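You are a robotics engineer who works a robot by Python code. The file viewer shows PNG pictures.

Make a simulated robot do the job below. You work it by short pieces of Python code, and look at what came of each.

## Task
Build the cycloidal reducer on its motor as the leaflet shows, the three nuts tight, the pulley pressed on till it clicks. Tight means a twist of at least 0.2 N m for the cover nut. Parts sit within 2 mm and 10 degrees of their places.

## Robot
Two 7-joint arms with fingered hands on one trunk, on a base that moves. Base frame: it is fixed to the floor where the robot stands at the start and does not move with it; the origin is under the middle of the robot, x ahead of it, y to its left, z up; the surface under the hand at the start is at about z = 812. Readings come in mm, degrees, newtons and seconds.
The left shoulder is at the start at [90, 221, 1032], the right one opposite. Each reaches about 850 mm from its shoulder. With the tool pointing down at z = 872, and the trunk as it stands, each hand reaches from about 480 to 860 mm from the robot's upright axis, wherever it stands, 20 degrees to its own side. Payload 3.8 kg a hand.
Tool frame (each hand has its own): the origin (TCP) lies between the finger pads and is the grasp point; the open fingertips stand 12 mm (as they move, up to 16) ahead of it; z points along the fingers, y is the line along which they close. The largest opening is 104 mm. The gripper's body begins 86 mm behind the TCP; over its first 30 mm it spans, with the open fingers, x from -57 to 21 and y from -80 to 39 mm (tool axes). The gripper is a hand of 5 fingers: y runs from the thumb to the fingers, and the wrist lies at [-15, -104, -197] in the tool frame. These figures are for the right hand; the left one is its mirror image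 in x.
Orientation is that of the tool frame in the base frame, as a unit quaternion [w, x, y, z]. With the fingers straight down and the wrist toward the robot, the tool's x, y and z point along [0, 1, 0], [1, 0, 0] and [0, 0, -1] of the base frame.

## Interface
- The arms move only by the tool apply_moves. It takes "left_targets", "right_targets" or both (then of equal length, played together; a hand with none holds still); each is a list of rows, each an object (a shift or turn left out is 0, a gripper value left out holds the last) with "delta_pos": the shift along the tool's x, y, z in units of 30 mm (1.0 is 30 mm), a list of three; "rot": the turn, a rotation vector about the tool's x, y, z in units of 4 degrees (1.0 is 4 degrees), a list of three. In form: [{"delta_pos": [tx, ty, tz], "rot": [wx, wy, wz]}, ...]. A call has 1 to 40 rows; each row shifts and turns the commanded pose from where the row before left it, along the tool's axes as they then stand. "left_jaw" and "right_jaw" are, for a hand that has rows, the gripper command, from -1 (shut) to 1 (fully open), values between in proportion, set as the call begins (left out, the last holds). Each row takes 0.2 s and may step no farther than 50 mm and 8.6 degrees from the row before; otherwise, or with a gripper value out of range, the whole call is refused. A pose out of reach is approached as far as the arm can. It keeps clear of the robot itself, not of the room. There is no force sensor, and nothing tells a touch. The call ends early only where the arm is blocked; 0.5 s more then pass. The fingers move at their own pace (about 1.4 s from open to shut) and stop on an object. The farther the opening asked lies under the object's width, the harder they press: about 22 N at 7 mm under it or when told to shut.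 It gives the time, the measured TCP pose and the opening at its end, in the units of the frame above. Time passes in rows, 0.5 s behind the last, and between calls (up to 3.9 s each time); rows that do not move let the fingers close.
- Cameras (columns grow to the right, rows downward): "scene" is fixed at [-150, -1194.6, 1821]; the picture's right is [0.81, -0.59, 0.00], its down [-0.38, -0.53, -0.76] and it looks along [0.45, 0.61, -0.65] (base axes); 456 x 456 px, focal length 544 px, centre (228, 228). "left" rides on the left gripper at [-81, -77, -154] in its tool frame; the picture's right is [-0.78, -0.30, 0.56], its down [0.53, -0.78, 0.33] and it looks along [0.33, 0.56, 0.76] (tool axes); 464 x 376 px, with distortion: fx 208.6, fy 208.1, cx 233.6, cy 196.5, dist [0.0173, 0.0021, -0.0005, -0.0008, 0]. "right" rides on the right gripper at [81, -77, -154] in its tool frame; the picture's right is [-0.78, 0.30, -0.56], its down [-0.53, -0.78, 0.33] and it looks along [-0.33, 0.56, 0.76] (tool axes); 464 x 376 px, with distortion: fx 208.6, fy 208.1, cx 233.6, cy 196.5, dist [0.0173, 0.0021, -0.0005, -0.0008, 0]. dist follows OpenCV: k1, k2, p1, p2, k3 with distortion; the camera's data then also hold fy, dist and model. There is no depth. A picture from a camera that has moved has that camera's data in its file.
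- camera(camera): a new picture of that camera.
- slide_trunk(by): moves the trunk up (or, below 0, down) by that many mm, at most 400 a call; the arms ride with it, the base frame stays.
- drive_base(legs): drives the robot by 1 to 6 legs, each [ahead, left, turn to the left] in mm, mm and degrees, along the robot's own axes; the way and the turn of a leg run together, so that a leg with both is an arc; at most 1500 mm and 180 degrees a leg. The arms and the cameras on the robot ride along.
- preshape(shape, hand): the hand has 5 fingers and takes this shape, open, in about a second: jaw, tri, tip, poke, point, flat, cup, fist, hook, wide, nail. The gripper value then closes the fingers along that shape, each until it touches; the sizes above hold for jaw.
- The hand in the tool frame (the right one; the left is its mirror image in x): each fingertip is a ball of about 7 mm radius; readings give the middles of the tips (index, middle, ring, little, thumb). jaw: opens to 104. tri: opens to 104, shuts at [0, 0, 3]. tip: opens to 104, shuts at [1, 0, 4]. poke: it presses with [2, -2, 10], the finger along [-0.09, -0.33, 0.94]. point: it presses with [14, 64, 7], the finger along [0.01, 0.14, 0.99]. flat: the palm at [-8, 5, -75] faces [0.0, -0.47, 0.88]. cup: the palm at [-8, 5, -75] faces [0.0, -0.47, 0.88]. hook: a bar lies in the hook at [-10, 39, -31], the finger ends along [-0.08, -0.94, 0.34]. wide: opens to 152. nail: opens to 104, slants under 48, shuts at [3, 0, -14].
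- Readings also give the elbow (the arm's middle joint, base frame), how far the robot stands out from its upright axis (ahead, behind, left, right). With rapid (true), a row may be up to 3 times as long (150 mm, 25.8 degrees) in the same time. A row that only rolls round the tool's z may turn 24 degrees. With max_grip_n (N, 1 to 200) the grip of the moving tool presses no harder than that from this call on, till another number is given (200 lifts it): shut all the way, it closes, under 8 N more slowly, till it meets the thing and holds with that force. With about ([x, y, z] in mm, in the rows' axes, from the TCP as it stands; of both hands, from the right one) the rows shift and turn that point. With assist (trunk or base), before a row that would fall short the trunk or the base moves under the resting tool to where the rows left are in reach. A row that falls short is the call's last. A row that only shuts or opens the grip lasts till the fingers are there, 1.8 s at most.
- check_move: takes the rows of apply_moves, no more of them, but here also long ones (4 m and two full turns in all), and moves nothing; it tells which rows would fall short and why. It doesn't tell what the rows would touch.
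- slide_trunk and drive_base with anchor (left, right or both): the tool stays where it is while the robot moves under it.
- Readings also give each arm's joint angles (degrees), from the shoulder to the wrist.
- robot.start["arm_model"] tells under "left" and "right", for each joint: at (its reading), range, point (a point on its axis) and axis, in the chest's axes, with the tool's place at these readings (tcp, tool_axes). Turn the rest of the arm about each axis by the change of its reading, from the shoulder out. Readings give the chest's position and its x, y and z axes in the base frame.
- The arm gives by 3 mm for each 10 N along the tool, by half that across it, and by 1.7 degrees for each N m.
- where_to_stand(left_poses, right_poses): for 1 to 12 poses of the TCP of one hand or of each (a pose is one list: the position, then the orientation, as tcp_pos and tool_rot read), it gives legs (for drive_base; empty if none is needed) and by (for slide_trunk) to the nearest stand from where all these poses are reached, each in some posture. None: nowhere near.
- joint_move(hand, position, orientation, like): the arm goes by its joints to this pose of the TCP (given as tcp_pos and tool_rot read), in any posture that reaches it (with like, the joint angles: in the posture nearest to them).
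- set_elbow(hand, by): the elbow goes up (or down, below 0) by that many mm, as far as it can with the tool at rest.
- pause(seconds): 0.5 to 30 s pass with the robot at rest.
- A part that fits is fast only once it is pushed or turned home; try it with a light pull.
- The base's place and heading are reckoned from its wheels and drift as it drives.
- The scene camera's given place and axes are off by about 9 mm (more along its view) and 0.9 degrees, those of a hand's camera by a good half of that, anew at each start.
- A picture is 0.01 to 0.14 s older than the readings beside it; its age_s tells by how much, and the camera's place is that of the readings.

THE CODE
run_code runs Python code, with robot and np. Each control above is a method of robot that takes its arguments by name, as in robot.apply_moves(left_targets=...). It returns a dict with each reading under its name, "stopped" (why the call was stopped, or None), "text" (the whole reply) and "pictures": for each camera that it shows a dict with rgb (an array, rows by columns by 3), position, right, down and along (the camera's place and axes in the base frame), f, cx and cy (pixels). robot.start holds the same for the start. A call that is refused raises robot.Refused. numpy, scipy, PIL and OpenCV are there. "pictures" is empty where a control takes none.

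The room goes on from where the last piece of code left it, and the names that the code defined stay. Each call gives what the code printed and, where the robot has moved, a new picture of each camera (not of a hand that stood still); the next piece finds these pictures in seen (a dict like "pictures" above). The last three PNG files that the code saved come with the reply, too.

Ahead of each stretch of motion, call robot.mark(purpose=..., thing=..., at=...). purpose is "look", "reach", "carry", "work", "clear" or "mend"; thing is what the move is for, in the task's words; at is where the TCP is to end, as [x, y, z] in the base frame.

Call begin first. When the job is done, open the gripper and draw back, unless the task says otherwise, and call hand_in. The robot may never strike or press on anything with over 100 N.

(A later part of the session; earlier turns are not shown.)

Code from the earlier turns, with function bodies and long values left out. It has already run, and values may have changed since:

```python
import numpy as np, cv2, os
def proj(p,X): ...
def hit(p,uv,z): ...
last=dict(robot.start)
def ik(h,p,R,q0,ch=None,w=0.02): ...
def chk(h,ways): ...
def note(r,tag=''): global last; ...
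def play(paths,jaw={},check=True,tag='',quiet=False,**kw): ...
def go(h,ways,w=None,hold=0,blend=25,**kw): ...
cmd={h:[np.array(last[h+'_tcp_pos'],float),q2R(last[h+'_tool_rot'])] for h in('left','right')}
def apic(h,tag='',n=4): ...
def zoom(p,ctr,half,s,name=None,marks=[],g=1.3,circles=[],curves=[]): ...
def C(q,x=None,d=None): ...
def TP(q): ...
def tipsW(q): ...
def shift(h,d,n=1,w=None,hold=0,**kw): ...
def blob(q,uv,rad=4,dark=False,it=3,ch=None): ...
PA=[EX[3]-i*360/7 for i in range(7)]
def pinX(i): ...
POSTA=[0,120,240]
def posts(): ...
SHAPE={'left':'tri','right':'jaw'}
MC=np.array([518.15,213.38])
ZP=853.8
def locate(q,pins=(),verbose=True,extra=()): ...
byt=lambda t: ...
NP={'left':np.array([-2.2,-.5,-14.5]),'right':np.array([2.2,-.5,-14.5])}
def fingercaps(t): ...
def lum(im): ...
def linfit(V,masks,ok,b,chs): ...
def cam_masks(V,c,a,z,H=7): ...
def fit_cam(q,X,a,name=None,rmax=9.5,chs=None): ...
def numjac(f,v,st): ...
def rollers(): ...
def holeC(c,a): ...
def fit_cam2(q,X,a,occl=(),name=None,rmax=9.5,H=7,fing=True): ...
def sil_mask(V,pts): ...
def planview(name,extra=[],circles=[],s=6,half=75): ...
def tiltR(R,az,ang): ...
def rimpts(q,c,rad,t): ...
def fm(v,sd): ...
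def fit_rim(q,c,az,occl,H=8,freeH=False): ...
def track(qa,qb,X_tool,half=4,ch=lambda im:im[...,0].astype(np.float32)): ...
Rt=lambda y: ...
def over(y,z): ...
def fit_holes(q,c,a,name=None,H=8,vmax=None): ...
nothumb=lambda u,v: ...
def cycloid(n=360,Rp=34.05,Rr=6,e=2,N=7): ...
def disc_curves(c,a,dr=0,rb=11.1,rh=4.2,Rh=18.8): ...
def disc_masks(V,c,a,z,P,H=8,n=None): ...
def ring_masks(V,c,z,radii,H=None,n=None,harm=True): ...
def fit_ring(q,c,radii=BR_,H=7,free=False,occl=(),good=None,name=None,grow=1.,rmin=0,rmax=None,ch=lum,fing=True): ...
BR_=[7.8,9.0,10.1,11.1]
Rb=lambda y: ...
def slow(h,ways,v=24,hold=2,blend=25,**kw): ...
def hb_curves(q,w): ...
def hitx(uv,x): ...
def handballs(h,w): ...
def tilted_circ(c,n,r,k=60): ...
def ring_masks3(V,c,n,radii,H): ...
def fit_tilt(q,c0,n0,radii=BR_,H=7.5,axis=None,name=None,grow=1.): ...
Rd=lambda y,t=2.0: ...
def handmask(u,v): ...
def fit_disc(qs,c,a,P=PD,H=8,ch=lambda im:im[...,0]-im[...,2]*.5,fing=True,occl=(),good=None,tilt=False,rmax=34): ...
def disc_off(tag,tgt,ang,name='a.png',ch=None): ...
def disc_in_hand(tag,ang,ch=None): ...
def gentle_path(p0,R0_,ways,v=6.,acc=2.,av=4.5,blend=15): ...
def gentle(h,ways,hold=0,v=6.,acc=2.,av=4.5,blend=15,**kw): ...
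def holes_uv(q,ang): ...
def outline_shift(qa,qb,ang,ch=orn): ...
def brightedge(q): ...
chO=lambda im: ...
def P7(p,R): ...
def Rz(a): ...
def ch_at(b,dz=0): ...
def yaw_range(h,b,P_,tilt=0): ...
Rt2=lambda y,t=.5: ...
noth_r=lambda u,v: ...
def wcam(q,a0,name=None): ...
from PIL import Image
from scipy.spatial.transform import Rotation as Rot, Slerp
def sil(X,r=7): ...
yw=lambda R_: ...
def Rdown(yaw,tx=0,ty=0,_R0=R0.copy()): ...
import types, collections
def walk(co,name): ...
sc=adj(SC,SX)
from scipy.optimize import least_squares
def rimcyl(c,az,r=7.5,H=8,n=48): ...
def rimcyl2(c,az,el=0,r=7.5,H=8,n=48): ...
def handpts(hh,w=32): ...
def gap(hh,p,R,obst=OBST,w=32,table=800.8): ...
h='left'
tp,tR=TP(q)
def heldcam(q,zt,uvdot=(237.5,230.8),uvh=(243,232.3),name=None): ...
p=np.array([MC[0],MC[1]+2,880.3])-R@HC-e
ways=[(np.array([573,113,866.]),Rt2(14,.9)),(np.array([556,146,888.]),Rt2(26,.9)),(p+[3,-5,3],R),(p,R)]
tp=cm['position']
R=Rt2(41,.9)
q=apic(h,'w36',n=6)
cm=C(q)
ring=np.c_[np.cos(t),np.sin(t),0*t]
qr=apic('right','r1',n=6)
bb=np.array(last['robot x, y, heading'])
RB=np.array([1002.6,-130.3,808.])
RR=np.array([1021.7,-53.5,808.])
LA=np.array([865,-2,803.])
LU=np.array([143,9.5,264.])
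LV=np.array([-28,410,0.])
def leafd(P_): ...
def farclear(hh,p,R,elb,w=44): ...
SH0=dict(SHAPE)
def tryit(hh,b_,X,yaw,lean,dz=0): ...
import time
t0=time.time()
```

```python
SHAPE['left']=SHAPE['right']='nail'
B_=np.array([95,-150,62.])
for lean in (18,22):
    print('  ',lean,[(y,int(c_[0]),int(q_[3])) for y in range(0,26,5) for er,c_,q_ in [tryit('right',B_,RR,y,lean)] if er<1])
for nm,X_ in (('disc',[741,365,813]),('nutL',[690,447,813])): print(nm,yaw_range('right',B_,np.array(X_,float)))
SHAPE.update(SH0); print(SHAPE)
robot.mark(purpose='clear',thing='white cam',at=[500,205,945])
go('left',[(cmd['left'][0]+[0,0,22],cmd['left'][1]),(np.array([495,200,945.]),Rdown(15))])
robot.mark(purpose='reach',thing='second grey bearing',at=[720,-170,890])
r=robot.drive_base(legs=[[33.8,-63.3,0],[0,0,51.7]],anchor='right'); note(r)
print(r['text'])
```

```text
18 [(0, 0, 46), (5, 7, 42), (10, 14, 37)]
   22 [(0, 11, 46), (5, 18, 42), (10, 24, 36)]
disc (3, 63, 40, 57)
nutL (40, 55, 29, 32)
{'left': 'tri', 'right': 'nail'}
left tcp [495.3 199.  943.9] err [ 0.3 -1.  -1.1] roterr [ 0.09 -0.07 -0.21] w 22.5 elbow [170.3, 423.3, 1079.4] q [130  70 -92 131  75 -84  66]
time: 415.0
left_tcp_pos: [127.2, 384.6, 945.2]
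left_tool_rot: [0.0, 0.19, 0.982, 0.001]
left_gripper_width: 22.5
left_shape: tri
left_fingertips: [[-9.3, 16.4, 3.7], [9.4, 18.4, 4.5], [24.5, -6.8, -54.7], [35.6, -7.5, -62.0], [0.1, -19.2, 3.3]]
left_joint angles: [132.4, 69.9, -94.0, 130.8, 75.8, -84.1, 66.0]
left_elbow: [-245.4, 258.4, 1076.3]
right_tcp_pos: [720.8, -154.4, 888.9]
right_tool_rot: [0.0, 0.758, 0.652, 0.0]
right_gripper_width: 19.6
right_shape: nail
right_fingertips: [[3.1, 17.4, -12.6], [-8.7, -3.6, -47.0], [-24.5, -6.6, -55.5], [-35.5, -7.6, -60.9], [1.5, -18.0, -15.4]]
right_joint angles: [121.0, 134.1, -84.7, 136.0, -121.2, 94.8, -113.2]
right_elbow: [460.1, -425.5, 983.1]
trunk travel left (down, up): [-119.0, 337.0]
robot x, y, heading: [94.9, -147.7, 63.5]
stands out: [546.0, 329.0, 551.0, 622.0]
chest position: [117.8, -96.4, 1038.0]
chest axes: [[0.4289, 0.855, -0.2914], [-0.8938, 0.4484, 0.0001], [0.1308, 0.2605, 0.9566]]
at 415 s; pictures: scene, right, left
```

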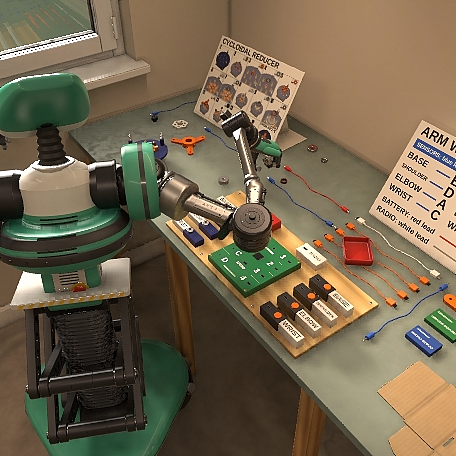

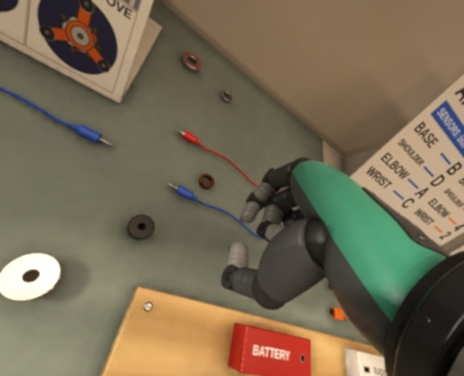

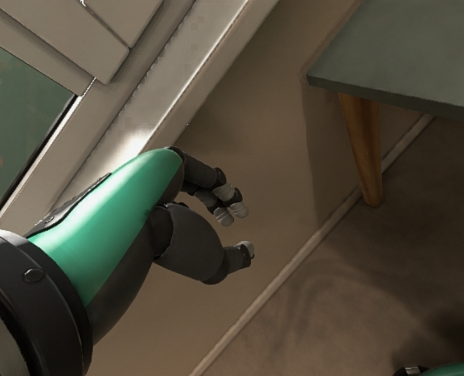

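```python
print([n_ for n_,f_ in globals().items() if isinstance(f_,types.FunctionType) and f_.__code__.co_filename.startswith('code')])
qn_=apic('right','r2',n=6); cn=C(qn_)
import cv2
def feats(qa,qb,pts):
    A=cv2.cvtColor(qa['rgb'],cv2.COLOR_RGB2GRAY).astype(np.float32); B=cv2.cvtColor(qb['rgb'],cv2.COLOR_RGB2GRAY).astype(np.float32)
    ca,cb=C(qa),C(qb); out=[]
    for nm,uv,z in pts:
        X=hit(ca,uv,z); g=np.arange(-22,22.01,0.5); gx,gy=np.meshgrid(g,g)
        def samp(im,c_,X0,g2):
            gx,gy=np.meshgrid(g2,g2); P_=np.c_[X0[0]+gx.ravel(),X0[1]+gy.ravel(),np.full(gx.size,z)]
            U=np.array(proj(c_,P_)).reshape(-1,2).astype(np.float32)
            return cv2.remap(im,U[:,0].reshape(gx.shape),U[:,1].reshape(gx.shape),cv2.INTER_CUBIC)
        a_=samp(A,ca,X,g); g2=np.arange(-42,42.01,0.5); b_=samp(B,cb,X,g2)
        m=cv2.matchTemplate(b_,a_,cv2.TM_CCOEFF_NORMED); iy,ix=np.unravel_index(m.argmax(),m.shape)
        d=np.array([ix-40,iy-40])*0.5; out.append((X[:2],X[:2]+d)); print(nm,X.round(1),d,m.max().round(3))
    return out
F_=feats(qr,qn_,[('nut2',(122,223),816),('B',(213.5,88),805),('red',(176,52),807),('ring',(193.5,175),805),('screw',(131,305),813),('plug',(64,127),806),('rplug',(175,130),806),('bplug',(170,187),806)])
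A_=np.array([f[0] for f in F_]); B_=np.array([f[1] for f in F_])
def rig(x,P_): 
    c_,s_=np.cos(x[2]),np.sin(x[2]); return (P_-[800,-100])@np.array([[c_,s_],[-s_,c_]])+[800,-100]+x[:2]
o=least_squares(lambda x:(rig(x,A_)-B_).ravel(),[0,0,0],loss='soft_l1'); XR=o.x; print(XR[:2],np.degrees(XR[2]),o.fun.round(1), 'motor ->',rig(XR,MC))
```

```text
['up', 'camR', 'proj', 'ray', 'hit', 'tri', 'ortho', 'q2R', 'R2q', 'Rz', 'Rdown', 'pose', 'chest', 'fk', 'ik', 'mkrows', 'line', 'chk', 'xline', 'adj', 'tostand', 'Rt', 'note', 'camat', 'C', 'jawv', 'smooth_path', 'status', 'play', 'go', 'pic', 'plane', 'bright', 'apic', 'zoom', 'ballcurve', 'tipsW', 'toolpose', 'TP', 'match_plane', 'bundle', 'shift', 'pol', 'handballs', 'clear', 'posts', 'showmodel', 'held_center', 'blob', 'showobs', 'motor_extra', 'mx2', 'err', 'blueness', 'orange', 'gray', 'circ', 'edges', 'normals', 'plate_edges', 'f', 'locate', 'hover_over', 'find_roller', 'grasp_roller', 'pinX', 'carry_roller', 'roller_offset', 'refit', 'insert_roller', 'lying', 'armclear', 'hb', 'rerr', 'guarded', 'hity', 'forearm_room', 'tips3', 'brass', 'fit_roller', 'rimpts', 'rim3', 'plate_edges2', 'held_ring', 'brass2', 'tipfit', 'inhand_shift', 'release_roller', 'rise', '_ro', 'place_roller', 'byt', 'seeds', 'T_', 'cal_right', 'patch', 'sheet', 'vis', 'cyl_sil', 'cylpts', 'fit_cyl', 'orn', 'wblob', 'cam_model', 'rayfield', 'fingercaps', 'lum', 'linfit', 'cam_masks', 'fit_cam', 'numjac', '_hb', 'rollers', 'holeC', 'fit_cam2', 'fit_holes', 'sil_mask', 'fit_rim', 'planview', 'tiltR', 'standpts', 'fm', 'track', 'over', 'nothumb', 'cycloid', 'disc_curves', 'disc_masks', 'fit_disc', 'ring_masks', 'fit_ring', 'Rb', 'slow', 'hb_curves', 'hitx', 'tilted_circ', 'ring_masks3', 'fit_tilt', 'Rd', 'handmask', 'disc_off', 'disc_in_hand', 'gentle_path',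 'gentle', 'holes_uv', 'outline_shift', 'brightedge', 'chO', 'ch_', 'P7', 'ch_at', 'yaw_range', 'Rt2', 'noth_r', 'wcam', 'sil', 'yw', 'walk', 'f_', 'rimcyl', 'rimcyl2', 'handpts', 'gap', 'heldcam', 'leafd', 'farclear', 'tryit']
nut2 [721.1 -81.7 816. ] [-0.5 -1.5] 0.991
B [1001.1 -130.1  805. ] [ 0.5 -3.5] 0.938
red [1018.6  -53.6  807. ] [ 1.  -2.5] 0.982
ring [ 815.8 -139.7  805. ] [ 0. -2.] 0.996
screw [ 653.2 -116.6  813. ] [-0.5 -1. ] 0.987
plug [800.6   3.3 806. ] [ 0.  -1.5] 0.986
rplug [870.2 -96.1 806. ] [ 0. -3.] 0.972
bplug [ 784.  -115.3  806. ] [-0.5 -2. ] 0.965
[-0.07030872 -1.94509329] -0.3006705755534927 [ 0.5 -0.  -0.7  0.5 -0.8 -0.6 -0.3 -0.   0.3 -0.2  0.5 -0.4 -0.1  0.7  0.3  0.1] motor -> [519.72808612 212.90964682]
at 415 s; pictures: none, as the robot has not moved
```

```python
print(POSTA,PA,MC)
MC=rig(XR,MC); PA=PA-0.3; POSTA=[a_-0.3 for a_ in POSTA] if hasattr(POSTA,'__len__') else POSTA-0.3
SH=[(MC.copy(),3,869.0)]
RB[:2]=rig(XR,RB[:2]); RR[:2]=rig(XR,RR[:2])
tp,tR=TP(qn_); tp0,tR0=TP(qr)
cmd['right']=[tp-(tp0-cmd['right'][0]), Rdown(-10+yw(tR)-yw(tR0))]
dth=63.5-10.3; Rz_=Rot.from_rotvec([0,0,np.radians(dth)]).as_matrix()
cmd['left']=[Rz_@(cmd['left'][0]-[50.4,-93.8,0])+[94.9,-147.7,0],Rz_@cmd['left'][1]]
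print(cmd['right'][0],yw(cmd['right'][1]),cmd['left'][0],yw(cmd['left'][1]))
h='right'; R=Rt2(8,1.0); p=RB-R@np.array([2.6,-0.6,0])-[1.5,0.3,0]; p[2]=806
robot.mark(purpose='reach',thing='second grey bearing',at=np.r_[p[:2],793].round(0).tolist())
ways=[(np.array([900,-140,865.]),Rt2(3,.7)),(p+[-6,0,12],R),(p,R)]
r=go(h,ways,w=33)
q=apic(h,'b1',n=6); cm=C(q); tp,tR=TP(q)
zoom(cm,proj(cm,RB),36,11,'b.png',g=1.7)
print(tp-cmd[h][0], BR_)
o=fit_ring(q,RB,radii=BR_,H=7.5,name='a.png'); print(o)
```

```text
[0, 120, 240] [np.float64(12.146344720192094), np.float64(-39.28222670837934), np.float64(-90.71079813695077), np.float64(-142.13936956552217), np.float64(-193.56794099409362), np.float64(-244.99651242266506), np.float64(-296.4250838512365)] [518.15 213.38]
Traceback (most recent call last):
  File "code270", line 2, in <module>
    MC=rig(XR,MC); PA=PA-0.3; POSTA=[a_-0.3 for a_ in POSTA] if hasattr(POSTA,'__len__') else POSTA-0.3
                      ~~^~~~
TypeError: unsupported operand type(s) for -: 'list' and 'float'
at 415 s; pictures: none, as the robot has not moved
```

```python
print(MC)
PA=[a_-0.3 for a_ in PA]; POSTA=[a_-0.3 for a_ in POSTA]
SH=[(MC.copy(),3,869.0)]
RB[:2]=rig(XR,RB[:2]); RR[:2]=rig(XR,RR[:2])
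tp,tR=TP(qn_); tp0,tR0=TP(qr)
cmd['right']=[tp-(tp0-cmd['right'][0]), Rdown(-10+yw(tR)-yw(tR0))]
dth=63.5-10.3; Rz_=Rot.from_rotvec([0,0,np.radians(dth)]).as_matrix()
cmd['left']=[Rz_@(cmd['left'][0]-[50.4,-93.8,0])+[94.9,-147.7,0],Rz_@cmd['left'][1]]
print(cmd['right'][0],yw(cmd['right'][1]),cmd['left'][0],yw(cmd['left'][1]))
h='right'; R=Rt2(8,1.0); p=RB-R@np.array([2.6,-0.6,0])-[1.5,0.3,0]; p[2]=806
robot.mark(purpose='reach',thing='second grey bearing',at=np.r_[p[:2],793].round(0).tolist())
ways=[(np.array([900,-140,865.]),Rt2(3,.7)),(p+[-6,0,12],R),(p,R)]
r=go(h,ways,w=33)
q=apic(h,'b1',n=6); cm=C(q); tp,tR=TP(q)
zoom(cm,proj(cm,RB),36,11,'b.png',g=1.7)
print(tp-cmd[h][0], BR_)
o=fit_ring(q,RB,radii=BR_,H=7.5,name='a.png'); print(o)
```

```text
[519.72808612 212.90964682]
[ 719.7548244  -154.1572779   890.69172294] -8.3 [125.97101512 384.29830077 945.        ] 68.2
right tcp [ 999.9 -140.   803.5] err [-1.9 -3.9 -2.5] roterr [-0.06 -0.14 -0.21] w 33.3 elbow [592.7, -300.2, 1018.2] q [ 118   97 -104   61 -106   51 -154]
[-2.06304254 -3.41497883 -2.30056845] [7.8, 9.0, 10.1, 11.1]
(array([1001.59911675, -132.69755864,  808.        ]), np.float64(4.029690721914514))
at 417 s; pictures: scene, right, b.png, a.png
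```

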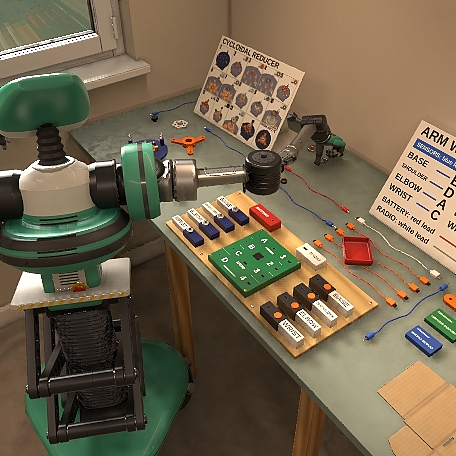

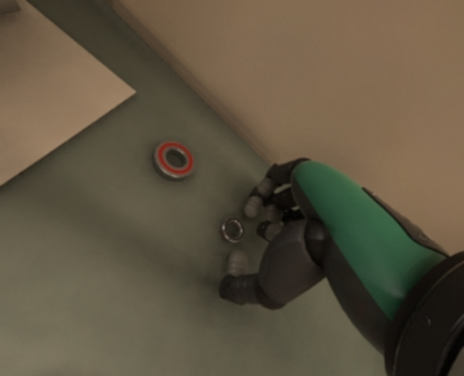

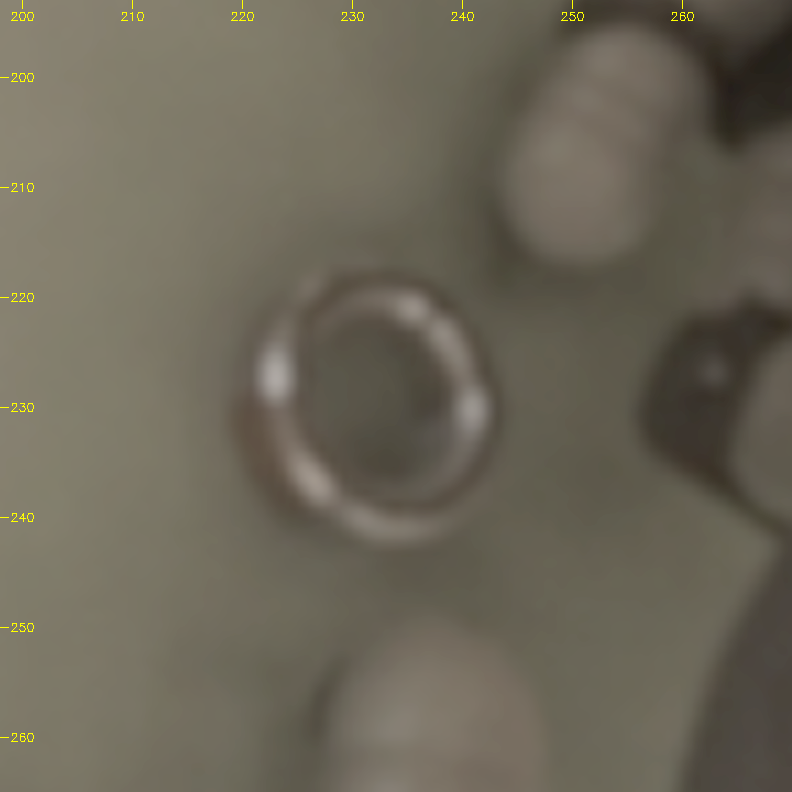

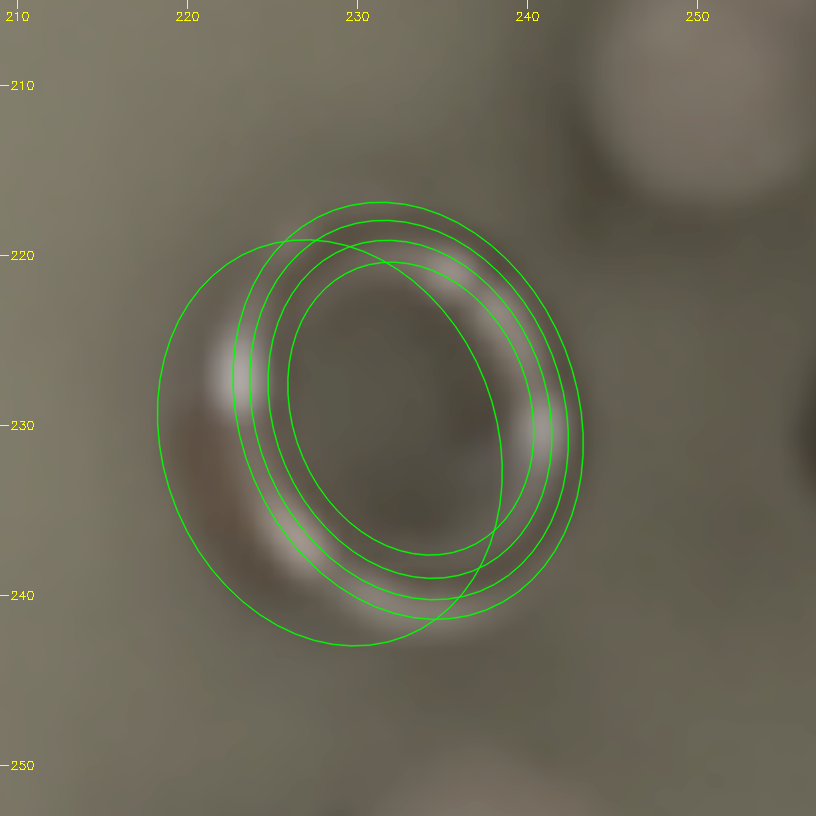

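```python
RB=o[0].copy(); e=tp-cmd[h][0]
p=RB-R@np.array([2.3,-1.0,0])-e
play({h:[(np.r_[p[:2],z-e[2]],R) for z in (802,798,795,793.2)]})
q=apic(h,'b2',n=6); cm=C(q); tp,tR=TP(q); cam=cm; T=tipsW(q)
o=fit_ring(q,RB,radii=BR_,H=7.5); print(o,'tool',tR.T@(o[0]-tp),tp-cmd[h][0],T,q['tips'][[0,4]].tolist())
zoom(cm,proj(cm,RB),36,11,'a.png',g=1.7,curves=[sil(T[0]),sil(T[1]),np.linspace(T[0],T[1],10),o[0]+11.1*ring,o[0]+7.8*ring])
```

```text
right tcp [1005.1 -131.7  794.4] err [ 0.1 -0.3 -1.1] roterr [ 0.01  0.11 -0.21] w 33.3 elbow [598.0, -287.9, 1019.5] q [ 116   94 -105   59 -104   49 -153]
(array([1002.13181999, -132.59914704,  808.        ]), np.float64(4.290164215186773)) tool [ -0.14148945  -2.367945   -13.15818703] [-0.2991206  -0.67496487 -0.61746724] [array([1028.24854527, -127.55531615,  808.68446891]), array([ 979.22380634, -134.49525568,  809.06157881])] [[1.3, 24.2, -13.4], [1.1, -25.3, -14.6]]
at 418 s; pictures: scene, right, a.png
```

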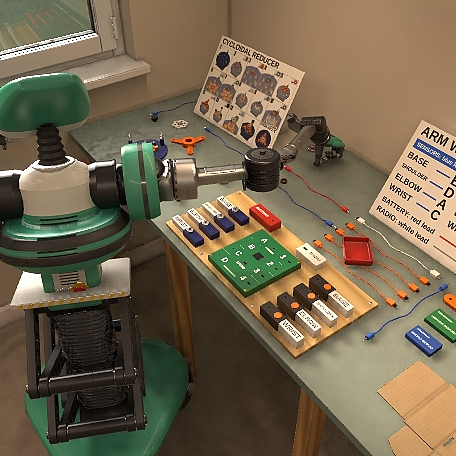

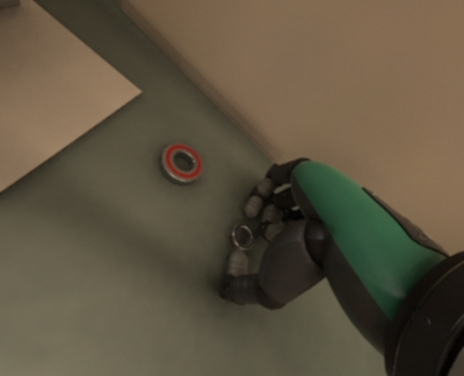

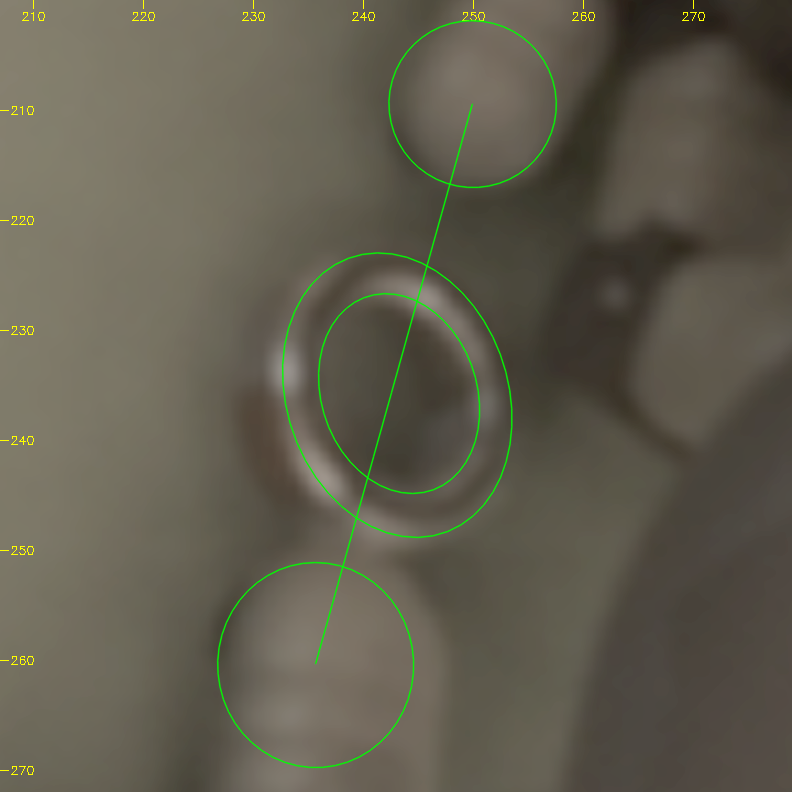

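```python
d_=R@np.array([-1.9,-0.8,0]); d_[2]=-1.8
shift(h,d_,n=1)
q=apic(h,'b3',n=6); cm=C(q); tp,tR=TP(q); cam=cm; T=tipsW(q)
o=fit_ring(q,RB,radii=BR_,H=7.5); print(o,'tool',tR.T@(o[0]-tp),tp-cmd[h][0],T,q['tips'][[0,4]].tolist())
zoom(cm,proj(cm,RB),36,11,'a.png',g=1.7,curves=[sil(T[0]),sil(T[1]),np.linspace(T[0],T[1],10),o[0]+11.1*ring,o[0]+7.8*ring])
```

```text
right tcp [1005.2 -133.6  792.8] err [ 0.8 -0.2 -0.9] roterr [ 0.1  -0.13 -0.3 ] w 33.6 elbow [595.6, -288.7, 1020.1] q [ 116   95 -105   59 -104   49 -153]
(array([1002.34686151, -132.22494934,  808.        ]), np.float64(4.67553742507031)) tool [  2.27132617  -1.61316728 -14.63118069] [ 0.08658767 -0.77678922 -0.30183152] [array([1026.95557317, -128.92758576,  807.45191662]), array([ 979.04260811, -136.59602153,  807.50550745])] [[2.2, 23.2, -13.6], [1.1, -25.3, -14.6]]
at 419 s; pictures: scene, a.png
```

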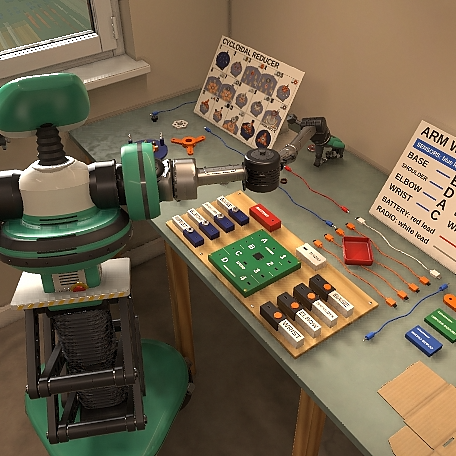

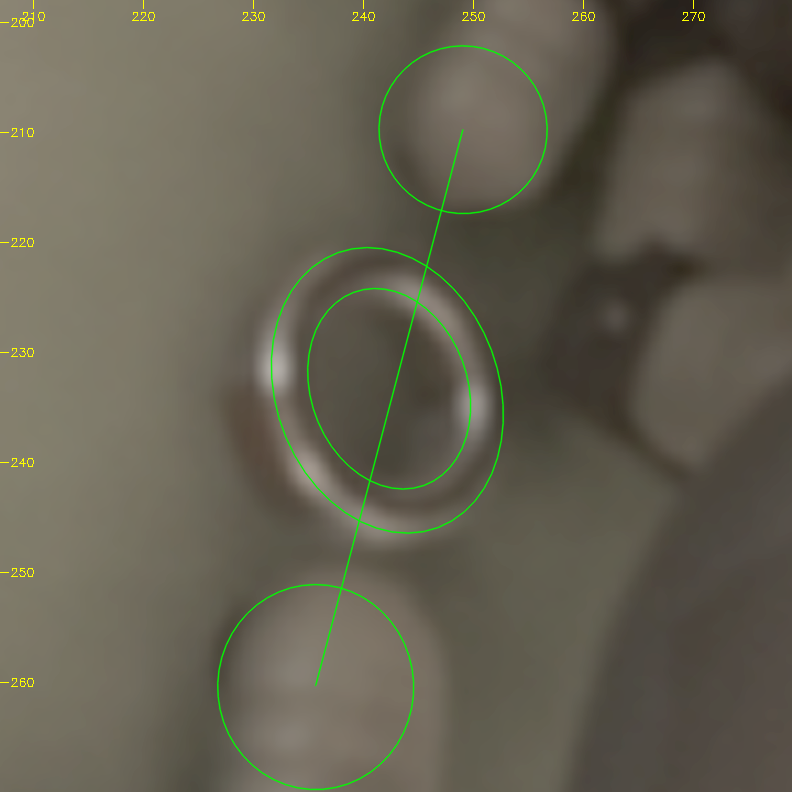

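```python
play({h:[cmd[h]]},jaw={h:0},max_grip_n=2.0)
q=apic(h,'b4',n=3); cm=C(q); tp,tR=TP(q); cam=cm; T=tipsW(q)
o=fit_ring(q,RB,radii=BR_,H=7.5); HB=tR.T@(o[0]-tp); print(o,'tool',HB,tp-cmd[h][0],T,q['tips'][[0,4]].tolist(),q['w'])
zoom(cm,(242,233),30,13,'a.png',g=1.7,curves=[o[0]+11.1*ring,o[0]+7.8*ring])
robot.mark(purpose='carry',thing='second grey bearing',at=[520,213,862])
pc,Rc=cmd[h]
play({h:[(pc+[0,0,z],Rc) for z in (2.5,7,14)]})
q=apic(h,'b5',n=3); cm=C(q); tp,tR=TP(q); cam=cm; T=tipsW(q)
o=fit_ring(q,tp+tR@HB,radii=BR_,H=7.5); print(o,'tool',tR.T@(o[0]-tp),q['tips'][[0,4]].tolist(),q['w'])
zoom(cm,(242,233),30,13,'b.png',g=1.7,curves=[o[0]+11.1*ring,o[0]+7.8*ring])
```

```text
right tcp [1004.8 -135.1  792.8] err [ 0.4 -1.7 -0.9] roterr [ 0.18 -0.04 -0.29] w 22.4 elbow [595.6, -288.7, 1020.1] q [ 116   95 -105   59 -104   49 -154]
(array([1002.36313509, -131.92495718,  808.        ]), np.float64(3.9779193041507366)) tool [  3.35012337  -1.34440472 -15.39207905] [-0.02554581 -1.5901364  -1.07063731] [array([1019.87645269, -129.5761899 ,  806.72358131]), array([ 983.97073638, -135.70291638,  806.67106151])] [[3.3, 16.3, -13.8], [2.1, -20.1, -14.4]] 22.4
right tcp [1004.9 -134.   807. ] err [ 0.5 -0.6 -0.7] roterr [ 0.18 -0.04 -0.29] w 18.6 elbow [596.7, -291.1, 1018.5] q [ 117   95 -103   60 -105   52 -154]
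(array([1002.07640599, -130.77473378,  822.22615   ]), np.float64(4.655339868578087)) tool [  3.63968125  -1.3427861  -15.39164054] [[2.4, 15.1, -14.2], [1.9, -19.1, -14.9]] 18.6
at 421 s; pictures: scene, right, a.png, b.png
```

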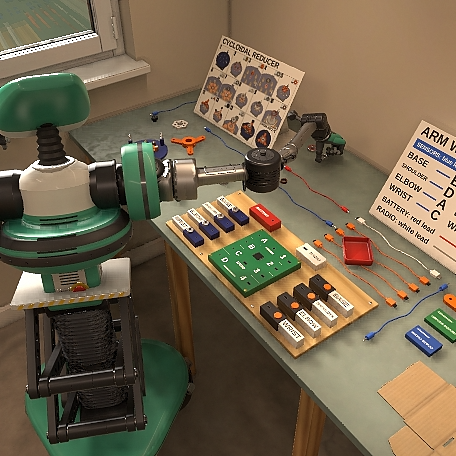

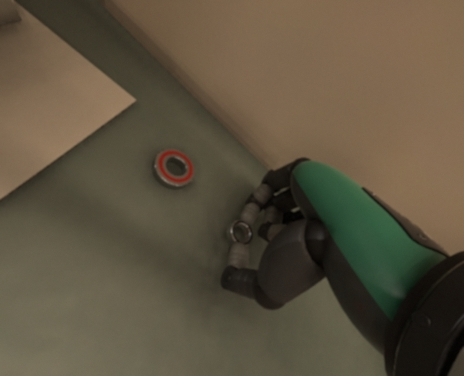

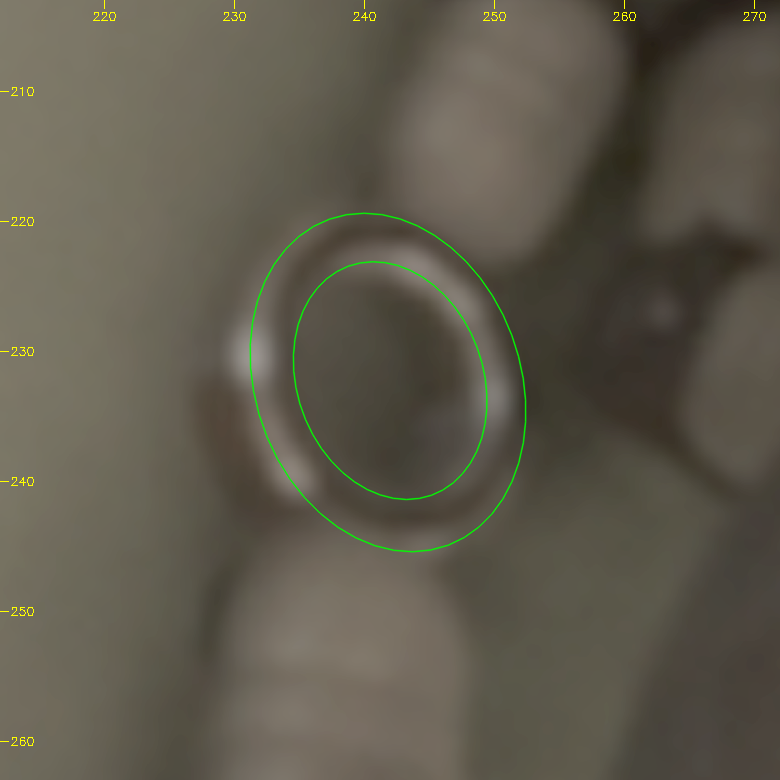

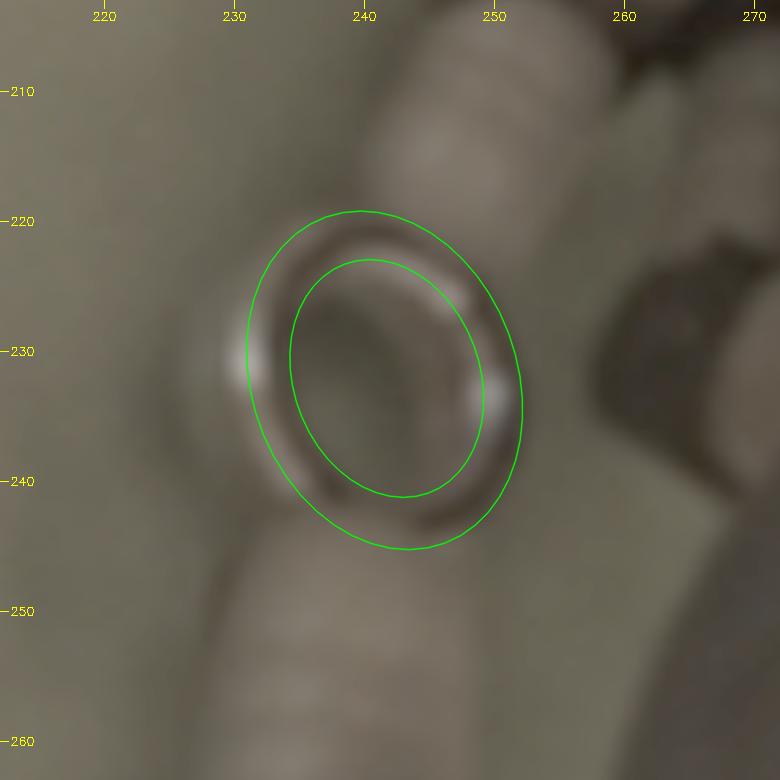

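```python
r=robot.pause(seconds=1.5); note(r)
q=apic(h,'b6',n=3); cm=C(q); tp,tR=TP(q)
o=fit_ring(q,tp+tR@HB,radii=BR_,H=7.5); print(o,'tool',tR.T@(o[0]-tp),q['tips'][[0,4]].tolist(),q['w'])
zoom(cm,(242,233),30,13,'b.png',g=1.7,curves=[o[0]+11.1*ring,o[0]+7.8*ring])
for tg in ('b4','b5','b6'):
    x_=byt(tg); print(tg,np.round(blob(x_,(231,230.5),rad=3),2),np.round(blob(x_,(250,233.5),rad=3),2))
```

```text
(array([1002.20597664, -130.81567373,  821.8619466 ]), np.float64(4.7023316811762745)) tool [  3.62412341  -1.35184691 -15.39223646] [[2.4, 15.1, -14.2], [1.9, -19.1, -14.9]] 18.6
b4 [231.31 230.16] [249.6  233.32]
b5 [230.97 230.59] [249.23 233.5 ]
b6 [230.97 230.57] [249.21 233.43]
at 422 s; pictures: scene, b.png
```

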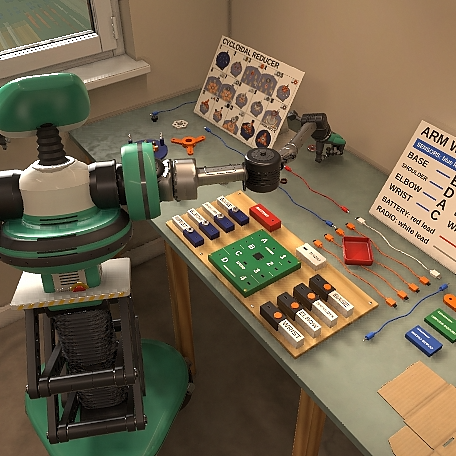

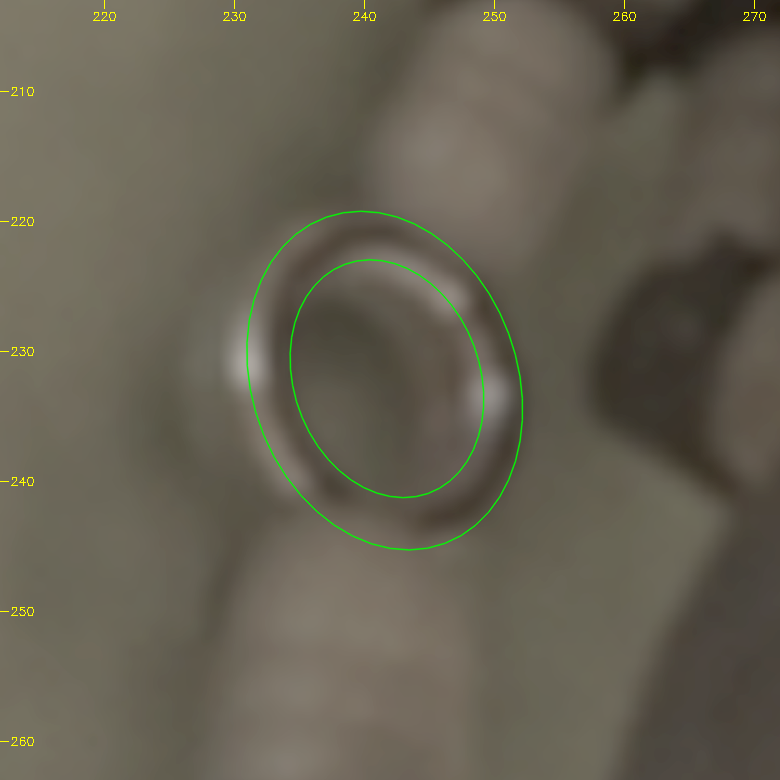

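```python
HB=np.array([3.5,-1.45,-15.2]); R=Rt2(20,1.0); e=np.array([0,-0.8,-0.5])
CC2=np.array([MC[0]+0.5,MC[1]+2,ZP+16])
p=CC2+[0,0,7.5+6]-R@HB-e; print(p)
OBST=[(MC,71,856),(MC,41,871)]+posts()+[(np.array([493,85.]),26,826),(np.array([493,85.]),8,852),(np.array([698.5,229.]),70,826),(np.array([668,-28.]),19,816)]
ways=[(np.array([960,-120,822.]),Rt2(9,1)),(np.array([800,-50,832.]),Rt2(12,1)),(np.array([660,65,852.]),Rt2(16,1)),(np.array([580,135,890.]),R),(p+[6,-9,20],R),(p+[0,0,6],R),(p,R)]
path=gentle_path(cmd[h][0],cmd[h][1],ways,24,4,4,25)
print(len(path),[round(float(gap('right',p_,R_,w=20,table=700)),1) for p_,R_ in path])
print(min(float(farclear('right',p_,R_,np.array([590,-290,1020.]),20)[0]) for p_,R_ in path))
print(chk(h,ways).split('\n')[0])
```

```text
[523.03678184 213.00730625 868.62762102]
32 [115.5, 117.8, 121.2, 125.5, 128.6, 130.6, 131.9, 133.2, 134.5, 118.7, 100.3, 80.2, 62.6, 49.5, 42.3, 41.6, 45.9, 54.1, 66.2, 76.7, 83.3, 74.2, 61.2, 50.0, 42.5, 29.9, 14.1, 7.8, 10.3, 10.6, 8.2, 4.3]
44.25850413357728
every row is in reach
at 422 s; pictures: scene
```

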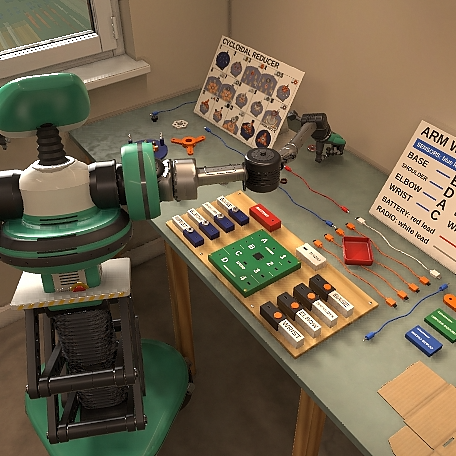

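```python
ways=[(np.array([960,-120,822.]),Rt2(9,1)),(np.array([800,-50,832.]),Rt2(12,1)),(np.array([660,60,856.]),Rt2(16,1)),(np.array([572,135,898.]),R),(p+[3,-9,27],R),(p+[0,0,8],R),(p,R)]
path=gentle_path(cmd[h][0],cmd[h][1],ways,24,4,4,22)
print(len(path),[round(float(gap('right',p_,R_,w=20,table=700)),1) for p_,R_ in path][-10:])
play({h:path})
q=apic(h,'b7',n=3); locate(q); cm=C(q); tp,tR=TP(q); print(q['w'],q['tips'][[0,4]].tolist())
o=fit_ring(q,tp+tR@HB,radii=BR_,H=7.5); print(o,'tool',tR.T@(o[0]-tp),'off',o[0]-CC2)
zoom(cm,(240,233),36,11,'b.png',g=1.4,curves=[o[0]+11.1*ring,o[0]+7.8*ring,CC2+7.5*ring])
```

```text
32 [62.7, 53.6, 46.2, 26.8, 14.3, 15.1, 16.5, 12.2, 8.2, 4.3]
right tcp [525.3 214.8 868.2] err [ 2.3  1.8 -0.4] roterr [ 0.11 -0.21 -0.3 ] w 18.6 elbow [616.5, -104.5, 1058.9] q [ 119   57  -96  125 -118  102  -73]
locate [ 2.18  1.48 -1.22  0.27  0.02 -0.  ] rim pts 101 med 0.28 pins []
18.6 [[2.4, 15.1, -14.2], [1.9, -19.1, -14.9]]
(array([524.81487974, 219.56331233, 882.81535272]), np.float64(10.027506999013568)) tool [  4.48889927  -0.0581513  -15.16397589] off [ 4.58679361  4.65366552 13.01535272]
at 430 s; pictures: scene, right, b.png
```

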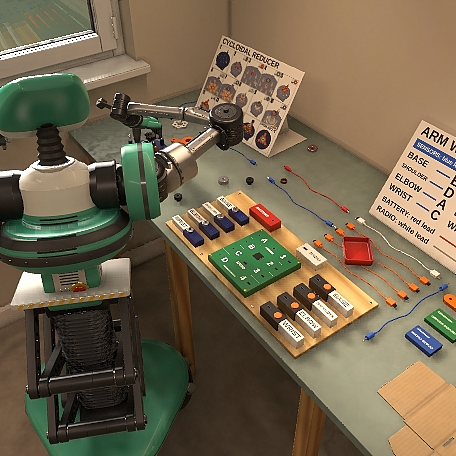

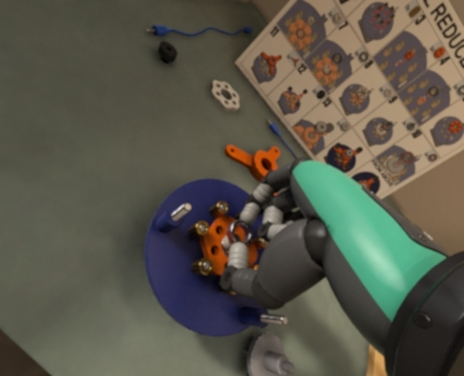

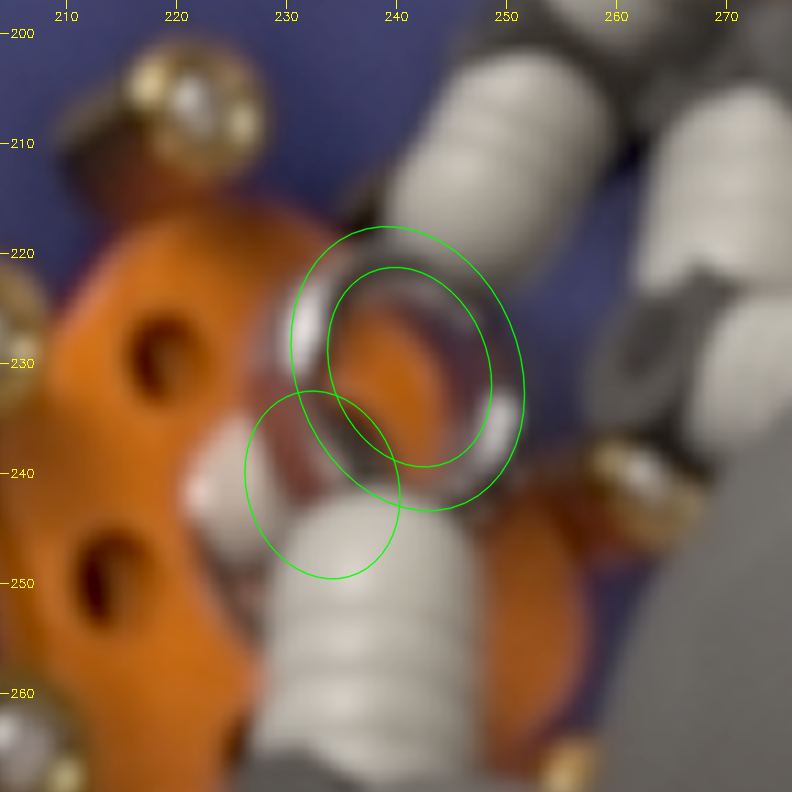

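```python
MC=MC-q['d'][:2]
for it in range(2):
    locate(q); MC=MC-q['d'][:2]
locate(q); cm=C(q); tp,tR=TP(q); print(MC)
CC2=np.array([MC[0]+0.5,MC[1]+2,ZP+16])
cB=tp+tR@np.array([3.6,-1.3,-15.2]); print('off',cB-CC2)
cur=[cB+11.1*ring,cB+7.8*ring,cB+11.1*ring-[0,0,7.5],cB+7.8*ring-[0,0,7.5],CC2+7.5*ring,CC2+7.5*ring-[0,0,8]]+[pinX(i)*[1,1,0]+[0,0,ZP+16]+6*ring for i in range(7)]+[np.r_[MC,ZP]+70*ring]+[np.r_[c_,z_]+r_*ring for c_,r_,z_ in posts()]
zoom(cm,(225,255),95,5,'a.png',g=1.4,curves=cur)
zoom(cm,(238,233),24,17,'b.png',g=1.6,curves=cur[:6])
```

```text
locate [ 0.01  0.03 -1.21  0.22  0.03  0.  ] rim pts 101 med 0.28 pins []
locate [ 0.    0.   -1.21  0.22  0.03  0.  ] rim pts 101 med 0.28 pins []
locate [ 0.    0.   -1.21  0.22  0.03  0.  ] rim pts 101 med 0.28 pins []
[517.53459924 211.40089042]
off [ 3.73042427  3.43795853 13.02946316]
at 430 s; pictures: a.png, b.png
```

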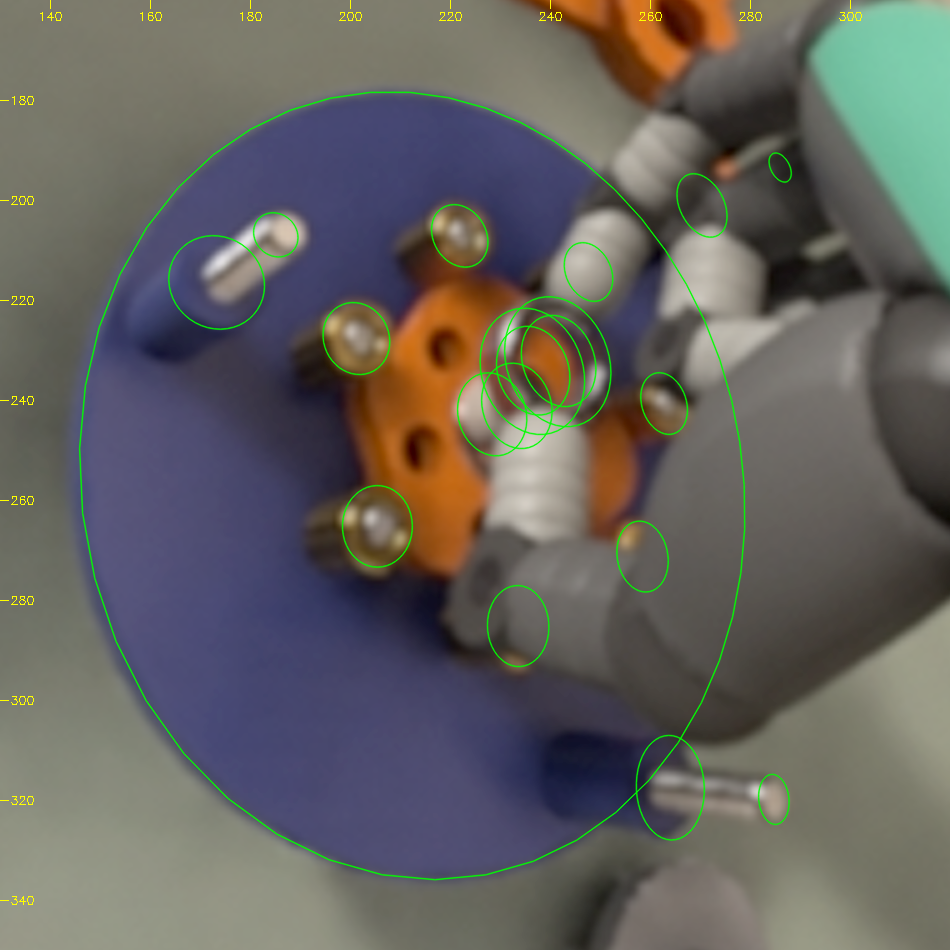

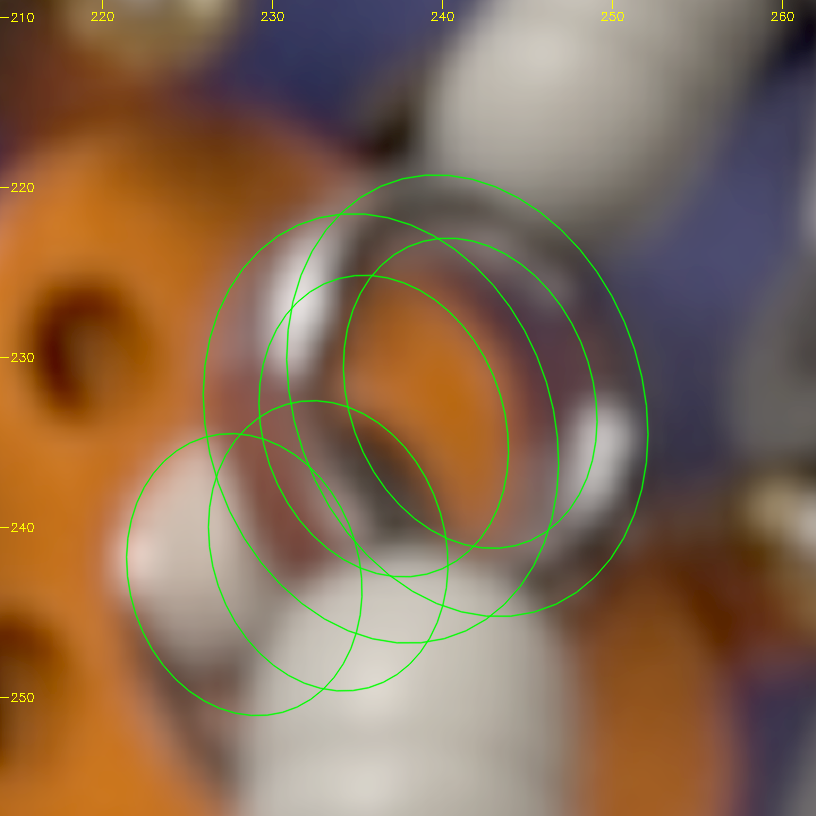

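```python
from scipy.ndimage import gaussian_filter
from matplotlib.path import Path as MPath
```

```text
Traceback (most recent call last):
  File "code279", line 2, in <module>
    from matplotlib.path import Path as MPath
ModuleNotFoundError: No module named 'matplotlib'
at 430 s; pictures: none, as the robot has not moved
```

```python
from scipy.ndimage import gaussian_filter
def rays(cm,u0,u1,v0,v1,ss=4):
    us=u0-0.5+(np.arange((u1-u0)*ss)+0.5)/ss; vs=v0-0.5+(np.arange((v1-v0)*ss)+0.5)/ss
    U,V_=np.meshgrid(us,vs); x=(U-cm['cx'])/cm['f']; y=(V_-cm['cy'])/cm.get('fy',cm['f'])
    k=cm.get('dist',[0]*5); r2=x*x+y*y; s_=1/(1+k[0]*r2+k[1]*r2*r2); x=x*s_; y=y*s_
    return x[...,None]*np.array(cm['right'])+y[...,None]*np.array(cm['down'])+np.array(cm['along'])
def planehit(cm,D,c,n):
    o=np.array(cm['position']); t=((c-o)@n)/(D@n); return o+t[...,None]*D-c
def softd(x,w=0.15): return 1/(1+np.exp(np.clip(x/w,-30,30)))
def dn(m,ss=4,sig=1.0): return gaussian_filter(m.reshape(m.shape[0]//ss,ss,-1,ss).mean((1,3)),sig,mode='nearest')
u0,u1,v0,v1=231,249,219,243
D=rays(cm,u0,u1,v0,v1); print(np.round(proj(cm,np.array(cm['position'])+D[2,2]*100),2))
im=q['rgb'][v0:v1,u0:u1].astype(float); ch=(im[...,1]-im[...,2])
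def apm(x):
    c=tp+tR@np.array([x[0],x[1],-15.2]); n=-tR@Rot.from_rotvec(np.radians([x[3],x[2],0])).as_matrix()[:,2]
    a1=np.linalg.norm(planehit(cm,D,c,n),axis=-1); a2=np.linalg.norm(planehit(cm,D,c-7.5*n,n),axis=-1)
    return dn(softd(a1-7.8)*softd(a2-7.8)),c,n
def res(x,free):
    x=np.r_[x[:2],x[2]*free,0]; m=apm(x)[0]; A_=np.c_[m.ravel(),np.ones(m.size)]; k=np.linalg.lstsq(A_,ch.ravel(),rcond=None)[0]; return np.r_[A_@k-ch.ravel(),0.01*x[2]]
for free in (0,1):
    o=least_squares(res,[3.6,-1,0],args=(free,),diff_step=None,x_scale=[1,1,5],loss='soft_l1',f_scale=4); print(o.x.round(2),np.sqrt(np.mean(o.fun**2)))
m,c_,n_=apm(np.r_[o.x,0])
Image.fromarray(np.clip(np.c_[ch*3,m*200],0,255).astype(np.uint8)).resize((36*22,24*22),Image.BICUBIC).save('a.png')
```

```text
[231.12 219.12]
[ 3.24 -1.06  0.  ] 6.529659446813305
[ 2.97 -0.98  2.83] 6.314537015437613
at 430 s; pictures: a.png
```

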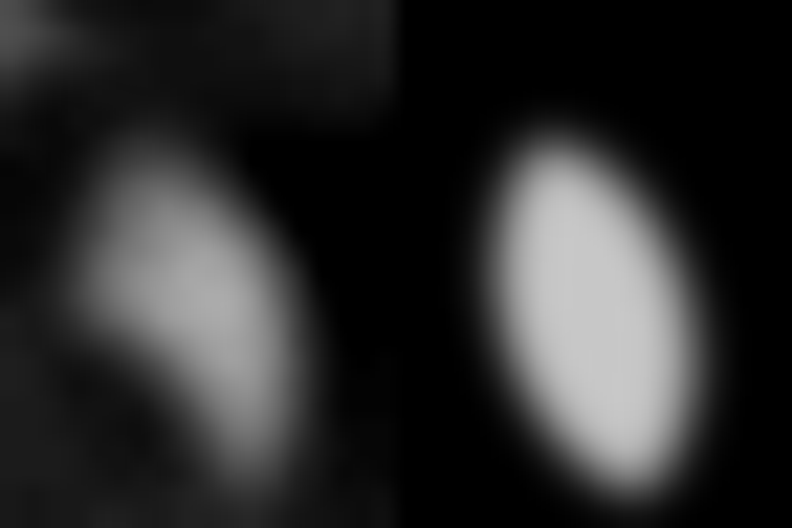

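```python
zu=np.array([0,0,1.])
def res2(x):
    c=tp+tR@np.array([x[0],x[1],-15.2]); n=-tR[:,2]
    a1=np.linalg.norm(planehit(cm,D,c,n),axis=-1); a2=np.linalg.norm(planehit(cm,D,c-7.5*n,n),axis=-1)
    a3=np.linalg.norm(planehit(cm,D,CC2+[x[2],x[3],0],zu),axis=-1)
    m=dn(softd(a1-7.8)*softd(a2-7.8)*(1-softd(a3-7.5)))
    gy=np.linspace(-1,1,m.shape[0])[:,None]*m
    A_=np.c_[m.ravel(),gy.ravel(),np.ones(m.size)]; k=np.linalg.lstsq(A_,ch.ravel(),rcond=None)[0]; return np.r_[A_@k-ch.ravel(),3*x[2:]]
o=least_squares(res2,[3.6,-1,0,0],loss='soft_l1',f_scale=4); print(o.x.round(2),np.sqrt(np.mean(o.fun**2)))
HB=np.array([o.x[0],o.x[1],-15.2])*0.5+0.5*np.array([3.6,-1.35,-15.2]); print(HB)
off=tp+tR@HB-CC2; print(off)
shift(h,[-off[0],-off[1],-3.0],n=2)
q=apic(h,'b8',n=3); locate(q); cm=C(q); tp,tR=TP(q)
cB=tp+tR@HB; print('off',cB-CC2,q['w'])
zoom(cm,(238,233),24,17,'b.png',g=1.6,curves=[cB+11.1*ring,cB+7.8*ring,cB+11.1*ring-[0,0,7.5],CC2+7.5*ring])
```

```text
[ 3.29 -1.7   0.24 -1.15] 4.849717254425822
[  3.4434765   -1.52577231 -15.2       ]
[ 3.57085237  3.21440083 13.02385051]
right tcp [521.3 211.6 864.3] err [ 1.8  1.8 -1.3] roterr [ 0.05 -0.31 -0.37] w 18.6 elbow [617.5, -107.7, 1056.4] q [ 119   57  -96  126 -119  103  -72]
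locate [ 0.32  0.06 -0.46  0.14 -0.    0.  ] rim pts 100 med 0.29 pins []
off [0.18977571 0.48808629 9.79523236] 18.6
at 431 s; pictures: scene, right, b.png
```

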